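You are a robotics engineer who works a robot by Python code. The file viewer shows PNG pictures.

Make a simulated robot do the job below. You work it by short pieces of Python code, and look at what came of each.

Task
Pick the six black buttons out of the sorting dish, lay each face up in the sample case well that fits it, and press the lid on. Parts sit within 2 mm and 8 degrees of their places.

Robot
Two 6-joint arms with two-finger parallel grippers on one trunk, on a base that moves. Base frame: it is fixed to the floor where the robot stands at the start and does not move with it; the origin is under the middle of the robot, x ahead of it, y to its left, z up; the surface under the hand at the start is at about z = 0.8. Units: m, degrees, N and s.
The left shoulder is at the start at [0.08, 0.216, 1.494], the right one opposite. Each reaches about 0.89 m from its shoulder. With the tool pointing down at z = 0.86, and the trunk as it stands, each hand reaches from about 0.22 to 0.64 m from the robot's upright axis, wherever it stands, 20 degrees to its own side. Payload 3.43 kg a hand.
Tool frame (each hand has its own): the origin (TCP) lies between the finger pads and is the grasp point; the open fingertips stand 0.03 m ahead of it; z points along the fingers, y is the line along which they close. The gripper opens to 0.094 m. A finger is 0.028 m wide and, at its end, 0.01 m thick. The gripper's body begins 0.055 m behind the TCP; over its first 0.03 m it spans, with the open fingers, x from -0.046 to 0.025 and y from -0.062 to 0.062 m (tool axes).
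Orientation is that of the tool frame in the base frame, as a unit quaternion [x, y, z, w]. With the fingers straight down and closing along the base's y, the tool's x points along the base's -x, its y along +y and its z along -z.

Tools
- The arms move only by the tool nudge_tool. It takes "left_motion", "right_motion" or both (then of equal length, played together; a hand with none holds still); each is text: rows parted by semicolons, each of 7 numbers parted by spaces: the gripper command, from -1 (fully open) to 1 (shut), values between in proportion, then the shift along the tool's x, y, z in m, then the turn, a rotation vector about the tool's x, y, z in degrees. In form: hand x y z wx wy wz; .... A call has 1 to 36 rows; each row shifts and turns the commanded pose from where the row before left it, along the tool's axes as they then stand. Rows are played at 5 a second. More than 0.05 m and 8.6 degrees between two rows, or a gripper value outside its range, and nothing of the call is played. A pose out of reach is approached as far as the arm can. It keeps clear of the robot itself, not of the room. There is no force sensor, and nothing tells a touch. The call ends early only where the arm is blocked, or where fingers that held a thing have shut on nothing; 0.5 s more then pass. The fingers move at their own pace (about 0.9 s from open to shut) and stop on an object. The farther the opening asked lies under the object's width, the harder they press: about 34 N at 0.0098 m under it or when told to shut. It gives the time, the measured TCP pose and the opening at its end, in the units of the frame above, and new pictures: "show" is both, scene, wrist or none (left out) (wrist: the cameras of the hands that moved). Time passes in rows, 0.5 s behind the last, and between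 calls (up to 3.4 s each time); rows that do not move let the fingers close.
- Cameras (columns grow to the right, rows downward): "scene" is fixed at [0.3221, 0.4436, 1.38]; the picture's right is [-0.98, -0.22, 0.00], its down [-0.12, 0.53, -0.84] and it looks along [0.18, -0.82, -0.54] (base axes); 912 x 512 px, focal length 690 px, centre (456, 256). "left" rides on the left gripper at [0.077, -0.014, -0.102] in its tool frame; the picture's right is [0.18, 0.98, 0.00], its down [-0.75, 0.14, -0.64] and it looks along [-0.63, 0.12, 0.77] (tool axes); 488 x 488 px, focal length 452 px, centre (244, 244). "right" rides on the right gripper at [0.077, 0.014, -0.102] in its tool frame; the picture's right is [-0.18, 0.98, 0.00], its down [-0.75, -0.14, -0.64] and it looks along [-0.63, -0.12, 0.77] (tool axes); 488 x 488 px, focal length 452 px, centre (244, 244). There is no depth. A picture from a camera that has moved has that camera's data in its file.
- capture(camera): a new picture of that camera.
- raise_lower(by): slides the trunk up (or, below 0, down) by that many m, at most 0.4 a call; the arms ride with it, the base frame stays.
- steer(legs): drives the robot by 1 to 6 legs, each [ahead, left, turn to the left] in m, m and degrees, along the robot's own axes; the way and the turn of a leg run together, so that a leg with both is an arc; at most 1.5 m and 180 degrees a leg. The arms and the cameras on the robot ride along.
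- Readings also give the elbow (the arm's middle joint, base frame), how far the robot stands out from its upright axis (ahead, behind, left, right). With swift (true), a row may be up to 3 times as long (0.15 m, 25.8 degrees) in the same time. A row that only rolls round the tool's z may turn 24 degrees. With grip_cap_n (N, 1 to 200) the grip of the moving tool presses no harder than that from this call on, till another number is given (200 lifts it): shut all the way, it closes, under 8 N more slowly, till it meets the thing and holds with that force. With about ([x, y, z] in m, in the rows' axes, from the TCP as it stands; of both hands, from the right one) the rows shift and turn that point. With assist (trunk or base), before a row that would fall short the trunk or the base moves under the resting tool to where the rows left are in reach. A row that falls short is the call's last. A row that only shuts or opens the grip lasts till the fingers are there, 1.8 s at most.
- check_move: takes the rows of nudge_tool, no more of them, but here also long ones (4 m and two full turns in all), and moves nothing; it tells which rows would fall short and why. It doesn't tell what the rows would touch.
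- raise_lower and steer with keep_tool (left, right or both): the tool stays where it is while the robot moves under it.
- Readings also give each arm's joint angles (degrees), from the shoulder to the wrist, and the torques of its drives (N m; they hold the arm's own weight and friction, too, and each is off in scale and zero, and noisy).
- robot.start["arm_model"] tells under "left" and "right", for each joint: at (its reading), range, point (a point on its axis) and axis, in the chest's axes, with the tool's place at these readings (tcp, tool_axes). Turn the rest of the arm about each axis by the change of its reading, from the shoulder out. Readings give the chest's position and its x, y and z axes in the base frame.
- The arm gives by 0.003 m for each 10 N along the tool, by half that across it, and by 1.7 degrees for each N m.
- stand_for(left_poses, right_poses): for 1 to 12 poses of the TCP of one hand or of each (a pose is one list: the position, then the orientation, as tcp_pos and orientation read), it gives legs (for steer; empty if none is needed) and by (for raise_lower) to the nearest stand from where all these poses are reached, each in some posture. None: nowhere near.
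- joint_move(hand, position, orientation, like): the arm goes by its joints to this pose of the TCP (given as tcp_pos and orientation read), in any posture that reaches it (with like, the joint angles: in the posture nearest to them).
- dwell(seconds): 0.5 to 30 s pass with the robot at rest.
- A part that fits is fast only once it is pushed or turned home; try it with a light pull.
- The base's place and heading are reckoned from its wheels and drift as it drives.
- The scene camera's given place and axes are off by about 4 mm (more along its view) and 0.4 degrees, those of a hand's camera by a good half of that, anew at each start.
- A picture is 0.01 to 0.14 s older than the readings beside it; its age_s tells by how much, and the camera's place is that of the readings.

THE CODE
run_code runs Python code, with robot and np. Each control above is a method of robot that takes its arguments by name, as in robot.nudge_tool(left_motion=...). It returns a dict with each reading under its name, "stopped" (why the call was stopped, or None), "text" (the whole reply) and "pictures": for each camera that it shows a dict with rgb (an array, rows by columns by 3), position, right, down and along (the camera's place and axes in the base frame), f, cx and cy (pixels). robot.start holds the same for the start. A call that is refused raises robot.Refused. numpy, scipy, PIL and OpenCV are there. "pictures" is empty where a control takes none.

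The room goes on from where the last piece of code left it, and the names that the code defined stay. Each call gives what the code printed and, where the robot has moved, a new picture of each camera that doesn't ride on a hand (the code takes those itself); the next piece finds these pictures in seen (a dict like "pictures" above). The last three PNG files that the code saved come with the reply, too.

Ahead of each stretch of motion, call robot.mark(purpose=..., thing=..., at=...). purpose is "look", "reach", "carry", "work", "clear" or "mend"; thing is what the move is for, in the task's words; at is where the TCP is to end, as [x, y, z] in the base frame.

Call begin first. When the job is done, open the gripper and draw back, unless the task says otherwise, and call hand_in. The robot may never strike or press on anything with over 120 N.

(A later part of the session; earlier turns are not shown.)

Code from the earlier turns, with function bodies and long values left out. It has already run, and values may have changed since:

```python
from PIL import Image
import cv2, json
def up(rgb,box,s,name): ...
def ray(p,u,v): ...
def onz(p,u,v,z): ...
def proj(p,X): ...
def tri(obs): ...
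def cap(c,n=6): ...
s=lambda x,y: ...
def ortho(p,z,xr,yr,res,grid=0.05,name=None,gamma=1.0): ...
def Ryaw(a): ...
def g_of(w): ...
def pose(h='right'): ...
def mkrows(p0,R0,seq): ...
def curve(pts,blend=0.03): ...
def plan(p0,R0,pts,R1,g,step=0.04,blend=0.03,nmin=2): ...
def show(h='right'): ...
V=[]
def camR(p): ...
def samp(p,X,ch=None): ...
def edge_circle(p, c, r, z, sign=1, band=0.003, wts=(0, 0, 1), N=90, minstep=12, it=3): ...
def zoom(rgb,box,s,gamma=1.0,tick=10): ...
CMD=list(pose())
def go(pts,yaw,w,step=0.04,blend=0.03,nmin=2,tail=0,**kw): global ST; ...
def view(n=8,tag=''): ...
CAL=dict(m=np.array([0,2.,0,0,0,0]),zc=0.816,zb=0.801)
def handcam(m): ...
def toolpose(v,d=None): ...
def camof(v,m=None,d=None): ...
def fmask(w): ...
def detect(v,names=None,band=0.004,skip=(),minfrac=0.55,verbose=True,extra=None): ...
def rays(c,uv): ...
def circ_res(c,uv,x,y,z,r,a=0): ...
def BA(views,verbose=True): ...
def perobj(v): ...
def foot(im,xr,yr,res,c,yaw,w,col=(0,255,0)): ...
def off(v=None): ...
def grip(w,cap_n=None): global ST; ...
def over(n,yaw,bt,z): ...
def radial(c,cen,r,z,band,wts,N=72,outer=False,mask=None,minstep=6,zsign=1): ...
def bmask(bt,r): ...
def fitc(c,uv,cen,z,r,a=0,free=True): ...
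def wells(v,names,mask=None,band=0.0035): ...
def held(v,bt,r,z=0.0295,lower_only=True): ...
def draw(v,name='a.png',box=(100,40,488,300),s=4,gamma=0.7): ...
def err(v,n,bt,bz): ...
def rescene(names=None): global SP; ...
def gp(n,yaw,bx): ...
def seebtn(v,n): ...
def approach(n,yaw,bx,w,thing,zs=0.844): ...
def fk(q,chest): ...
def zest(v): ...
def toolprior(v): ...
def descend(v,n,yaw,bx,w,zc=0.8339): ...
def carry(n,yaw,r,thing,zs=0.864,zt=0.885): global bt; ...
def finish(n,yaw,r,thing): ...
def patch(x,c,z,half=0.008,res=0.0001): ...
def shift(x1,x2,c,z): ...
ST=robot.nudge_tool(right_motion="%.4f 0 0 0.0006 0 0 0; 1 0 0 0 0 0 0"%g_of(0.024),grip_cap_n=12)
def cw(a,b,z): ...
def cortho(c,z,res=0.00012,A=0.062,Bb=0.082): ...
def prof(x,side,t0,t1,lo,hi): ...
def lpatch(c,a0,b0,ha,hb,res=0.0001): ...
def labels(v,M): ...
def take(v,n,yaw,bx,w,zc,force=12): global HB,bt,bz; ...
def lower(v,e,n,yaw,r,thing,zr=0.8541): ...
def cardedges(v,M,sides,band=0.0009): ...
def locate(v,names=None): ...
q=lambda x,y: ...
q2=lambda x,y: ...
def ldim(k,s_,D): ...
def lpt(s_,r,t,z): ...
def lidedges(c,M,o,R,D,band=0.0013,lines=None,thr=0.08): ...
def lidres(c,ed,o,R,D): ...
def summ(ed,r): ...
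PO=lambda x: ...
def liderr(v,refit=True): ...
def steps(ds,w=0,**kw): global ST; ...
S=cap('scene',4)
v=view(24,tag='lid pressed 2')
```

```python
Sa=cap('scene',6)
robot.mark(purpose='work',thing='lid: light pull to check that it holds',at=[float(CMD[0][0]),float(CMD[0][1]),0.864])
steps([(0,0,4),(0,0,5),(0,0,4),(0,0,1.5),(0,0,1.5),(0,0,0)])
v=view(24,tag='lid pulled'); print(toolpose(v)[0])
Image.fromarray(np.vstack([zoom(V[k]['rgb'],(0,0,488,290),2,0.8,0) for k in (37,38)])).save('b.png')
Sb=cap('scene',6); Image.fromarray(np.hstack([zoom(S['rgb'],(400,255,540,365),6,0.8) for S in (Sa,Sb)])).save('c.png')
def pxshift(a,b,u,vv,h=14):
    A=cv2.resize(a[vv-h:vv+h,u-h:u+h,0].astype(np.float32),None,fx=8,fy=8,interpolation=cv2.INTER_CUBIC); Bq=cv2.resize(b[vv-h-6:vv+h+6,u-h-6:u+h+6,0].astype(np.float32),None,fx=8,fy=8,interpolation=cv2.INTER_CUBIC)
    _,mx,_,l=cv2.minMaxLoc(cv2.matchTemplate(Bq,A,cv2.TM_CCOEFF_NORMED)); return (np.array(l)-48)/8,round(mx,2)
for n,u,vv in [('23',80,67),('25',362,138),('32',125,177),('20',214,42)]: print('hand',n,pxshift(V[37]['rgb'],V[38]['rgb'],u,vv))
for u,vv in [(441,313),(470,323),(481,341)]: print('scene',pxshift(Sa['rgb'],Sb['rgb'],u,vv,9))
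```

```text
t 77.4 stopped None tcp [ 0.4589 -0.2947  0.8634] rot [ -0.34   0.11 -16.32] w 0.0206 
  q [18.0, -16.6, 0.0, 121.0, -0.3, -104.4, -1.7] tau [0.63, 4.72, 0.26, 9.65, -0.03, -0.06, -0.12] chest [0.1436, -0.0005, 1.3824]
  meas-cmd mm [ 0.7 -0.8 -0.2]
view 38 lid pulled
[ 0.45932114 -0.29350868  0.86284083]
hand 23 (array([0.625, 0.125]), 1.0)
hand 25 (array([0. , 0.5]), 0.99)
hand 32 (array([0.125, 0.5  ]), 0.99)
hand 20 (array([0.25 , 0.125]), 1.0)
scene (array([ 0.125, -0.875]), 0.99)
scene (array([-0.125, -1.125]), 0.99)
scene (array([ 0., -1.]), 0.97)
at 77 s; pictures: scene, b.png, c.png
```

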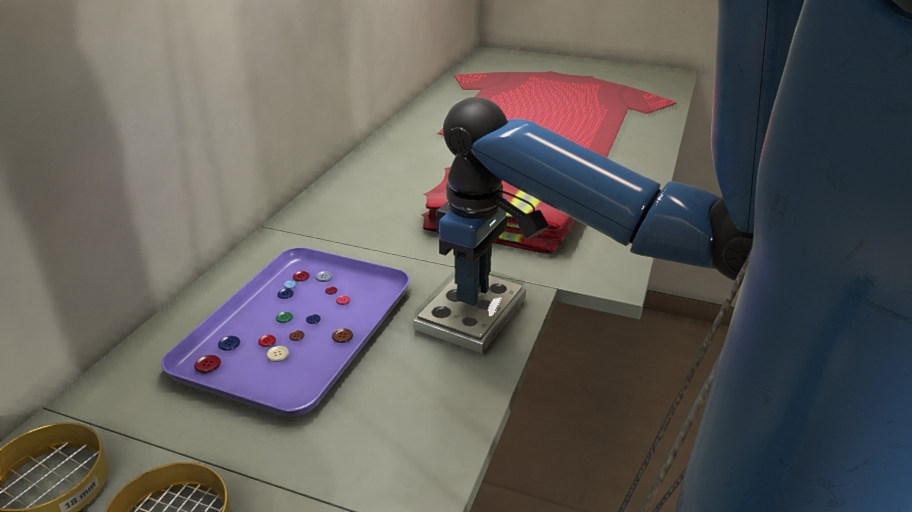

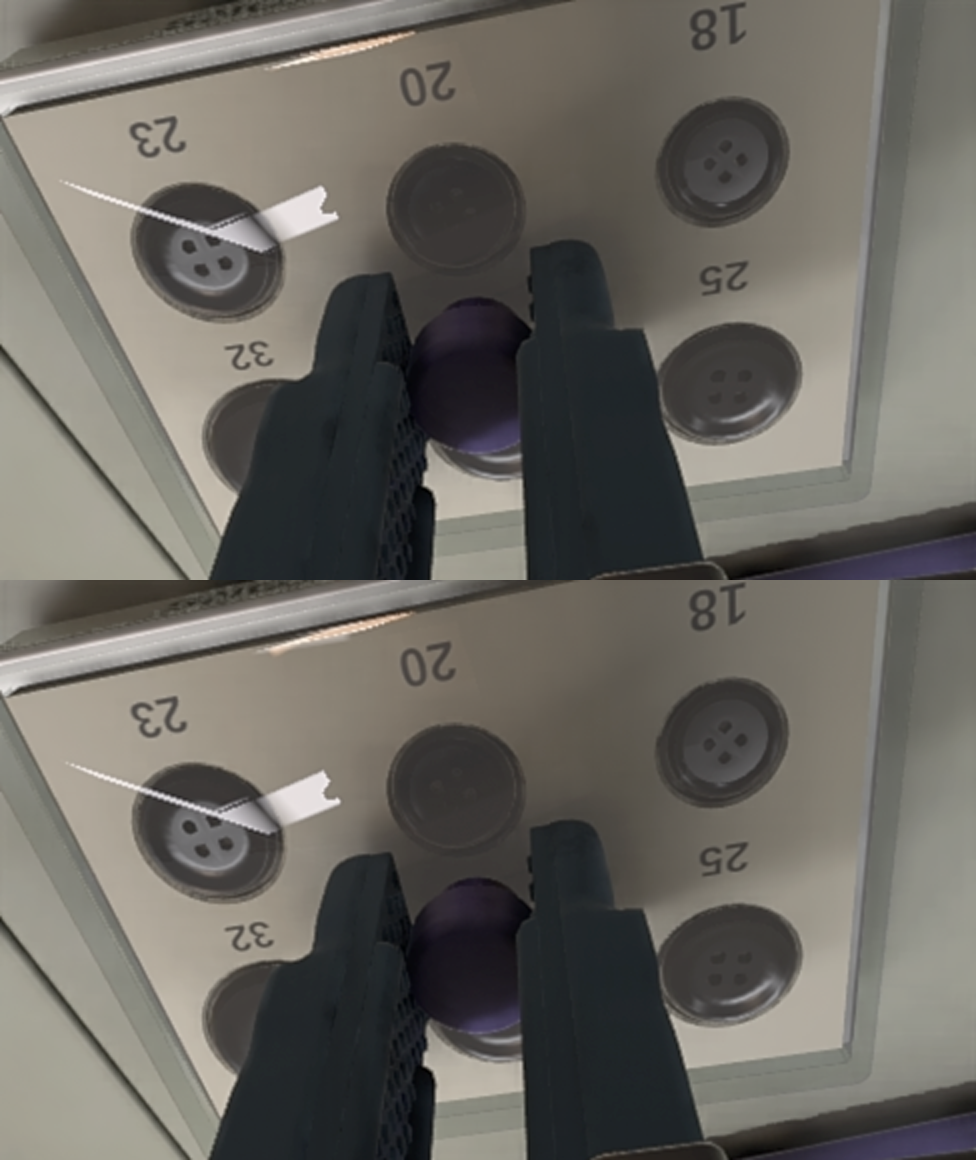

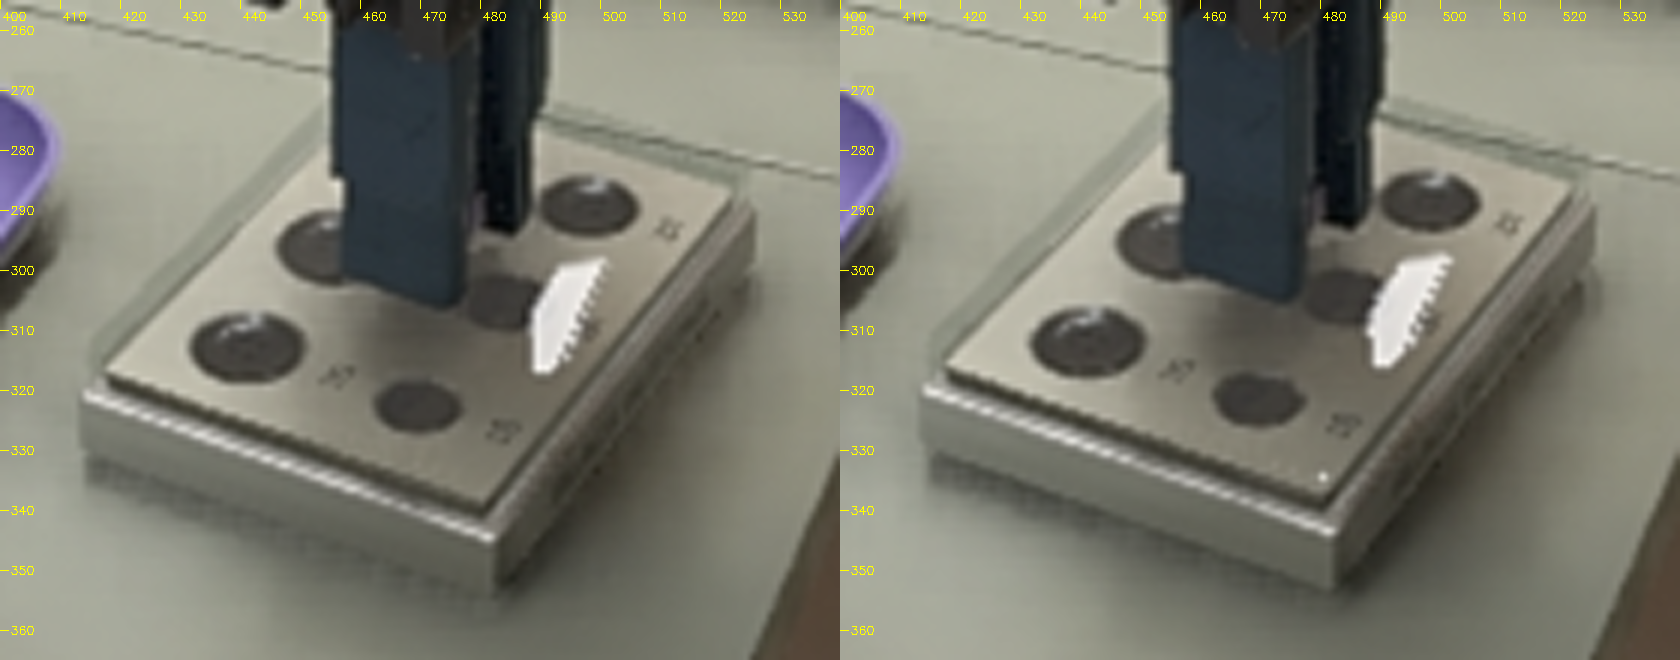

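```python
robot.mark(purpose='carry',thing='closed sample case back onto the table',at=[float(CMD[0][0]),float(CMD[0][1]),0.861])
steps([(0,0,-1.5),(0,0,-1.2),(0,0,-0.6)])
robot.mark(purpose='clear',thing='lid',at=[float(CMD[0][0]),float(CMD[0][1]),1.01])
grip(0.036)
p=CMD[0].copy()
go([(p[0],p[1],0.90)],CMD[1],lambda t:g_of(0.036 if t<0.4 else 0.094),step=0.02,grip_cap_n=200)
v=view(16,tag='closed'); Image.fromarray(zoom(v['rgb'],(0,0,488,300),3,0.8,0)).save('a.png')
ST=robot.raise_lower(by=0.11); show()
v=view(16,tag='final'); Image.fromarray(zoom(v['rgb'],(80,0,400,200),4,0.8,0)).save('b.png')
S=cap('scene',6); Image.fromarray(zoom(S['rgb'],(400,255,540,365),8,0.8)).save('c.png')
for u,vv in [(441,313),(470,323),(481,341)]: print('scene',pxshift(Sa['rgb'],S['rgb'],u,vv,9))
```

```text
t 78.1 stopped None tcp [ 0.4594 -0.2948  0.8622] rot [ -0.46   0.23 -16.44] w 0.0206 
  q [18.1, -16.7, 0.0, 120.8, -0.4, -104.0, -1.8] tau [-0.19, 1.23, -0.02, 6.65, 0.17, -0.34, -0.02] chest [0.1436, -0.0003, 1.3826]
  meas-cmd mm [ 1.2 -0.9  1.9]
t 78.9 stopped None tcp [ 0.4578 -0.2935  0.8611] rot [ -0.46   0.23 -16.44] w 0.0365 
  q [18.1, -16.8, 0.0, 120.8, -0.4, -104.0, -1.8] tau [0.65, 3.01, 0.08, 6.9, -0.03, 0.06, -0.09] chest [0.1414, 0.0, 1.3828]
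  meas-cmd mm [-0.4  0.4  0.8]
t 80.0 stopped None tcp [ 0.4573 -0.2933  0.9016] rot [ -0.34  -0.11 -16.32] w 0.0943 
  q [18.1, -15.6, 0.0, 127.2, -0.3, -111.5, -1.8] tau [0.36, 3.32, 0.03, 6.98, 0.0, 0.0, -0.08] chest [0.1418, -0.0002, 1.3828]
  rows 3 meas-cmd mm [-0.9  0.6  1.6]
view 39 closed
t 81.9 stopped None tcp [ 0.4577 -0.2939  1.0113] rot [ -0.34  -0.11 -16.32] w 0.0943 
  q [18.1, -15.6, 0.0, 127.1, -0.3, -111.3, -1.9] tau [0.66, 3.35, -0.08, 7.35, 0.02, -0.07, -0.07] chest [0.1419, -0.0011, 1.494]
view 40 final
scene (array([-0.125, -0.5  ]), 0.98)
scene (array([-0.125, -0.375]), 0.83)
scene (array([ 0. , -0.5]), 0.85)
at 82 s; pictures: scene, a.png, b.png, c.png
```

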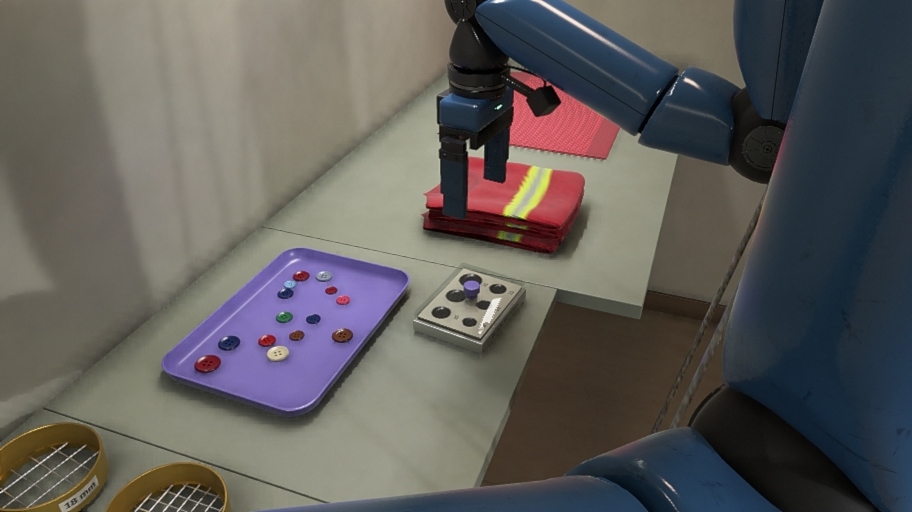

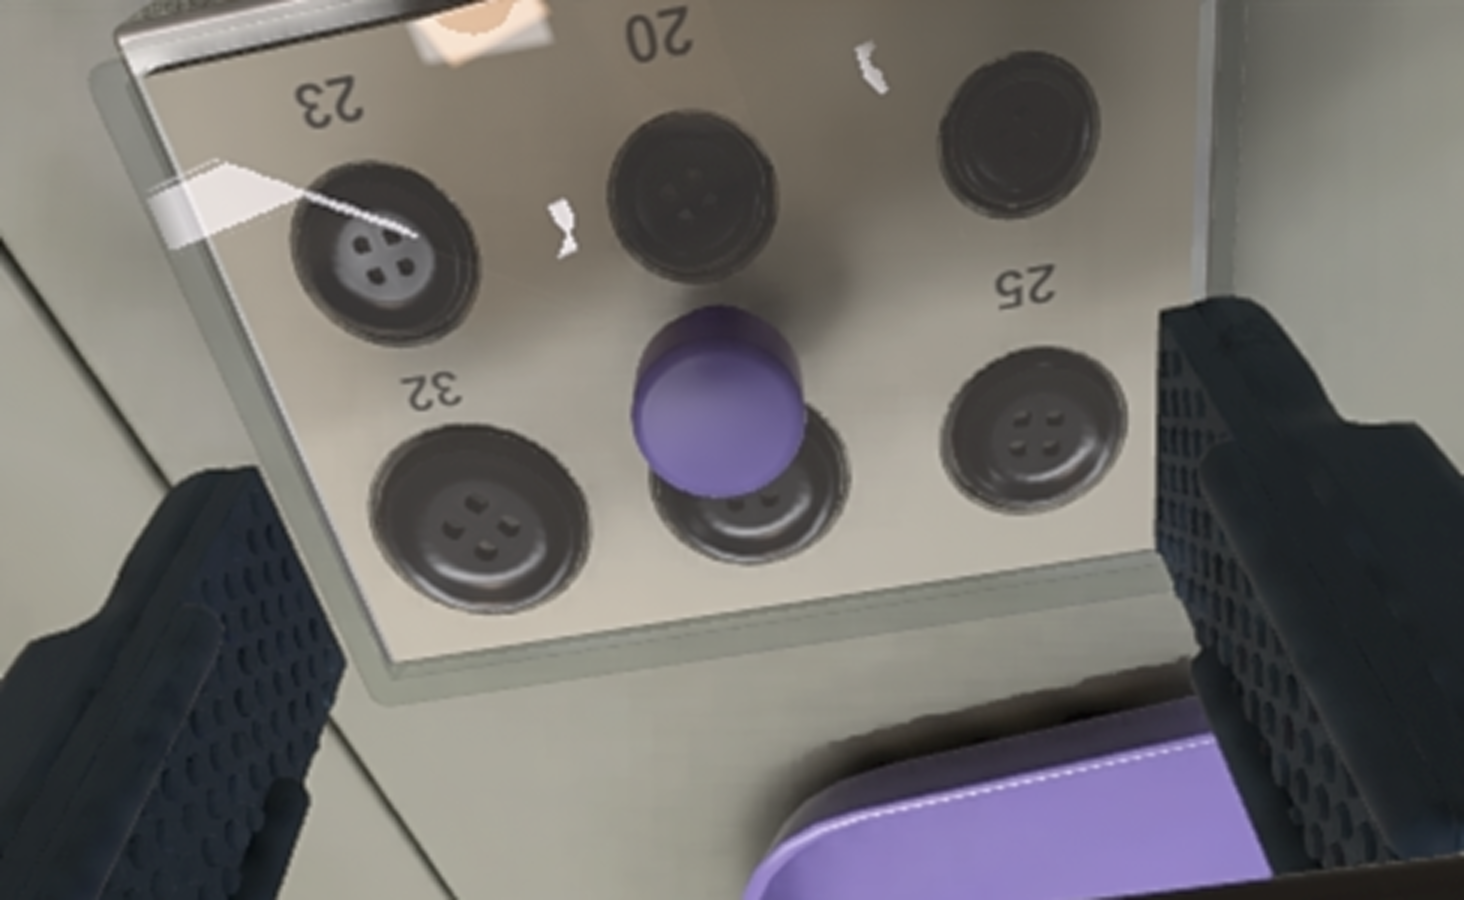

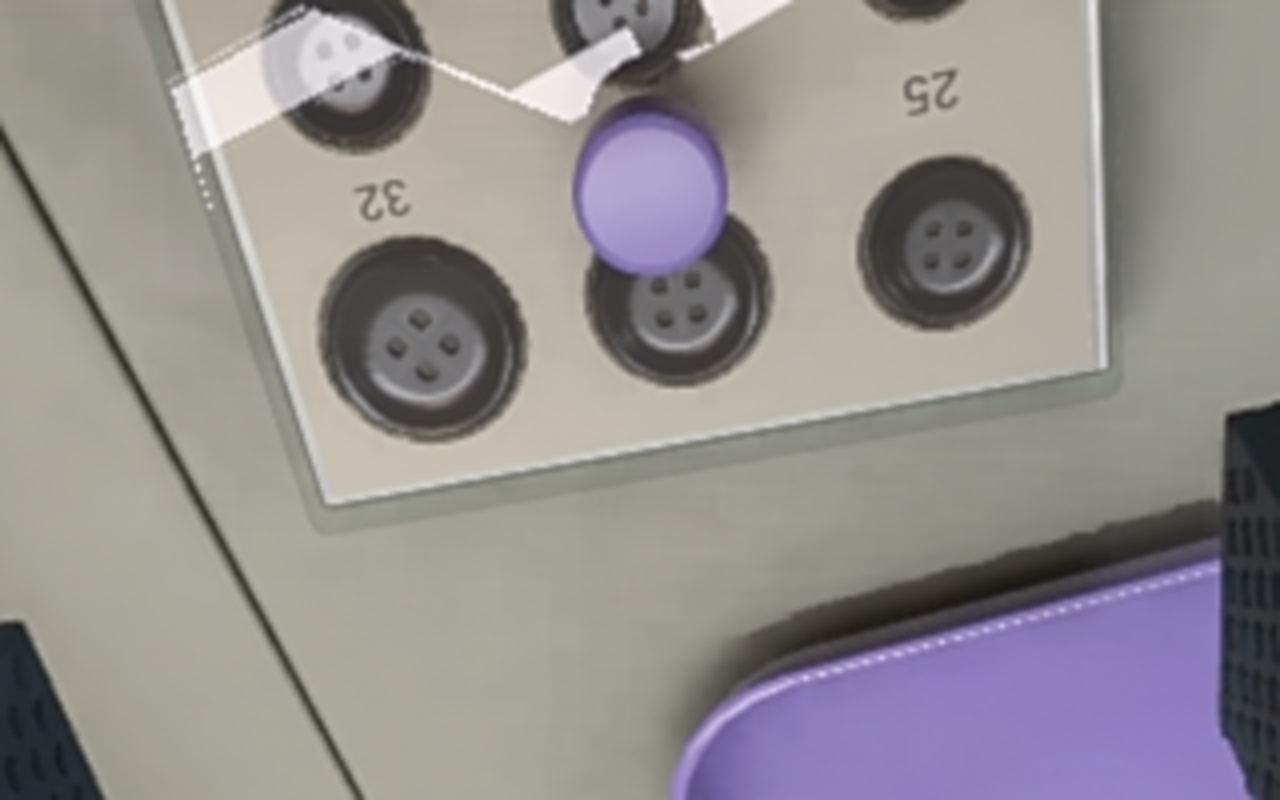

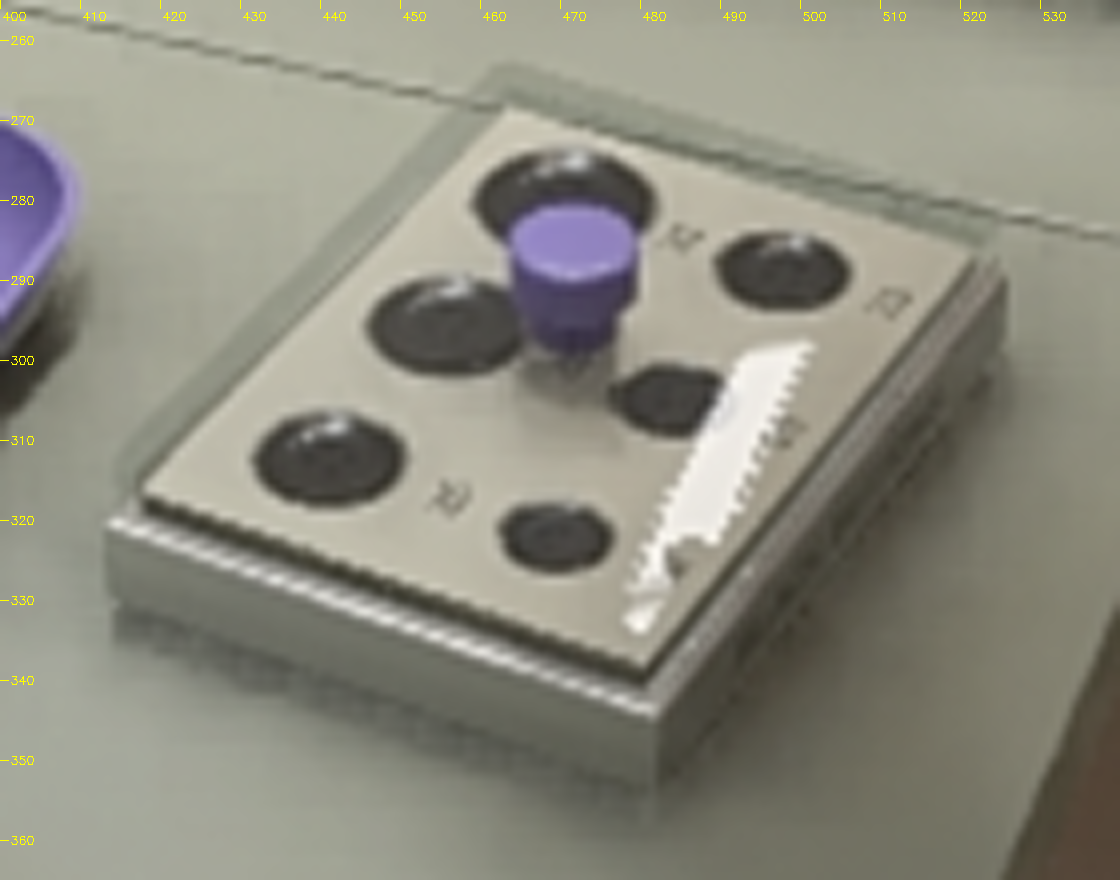

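Request:
hand_in()

```text
Handed in.
```

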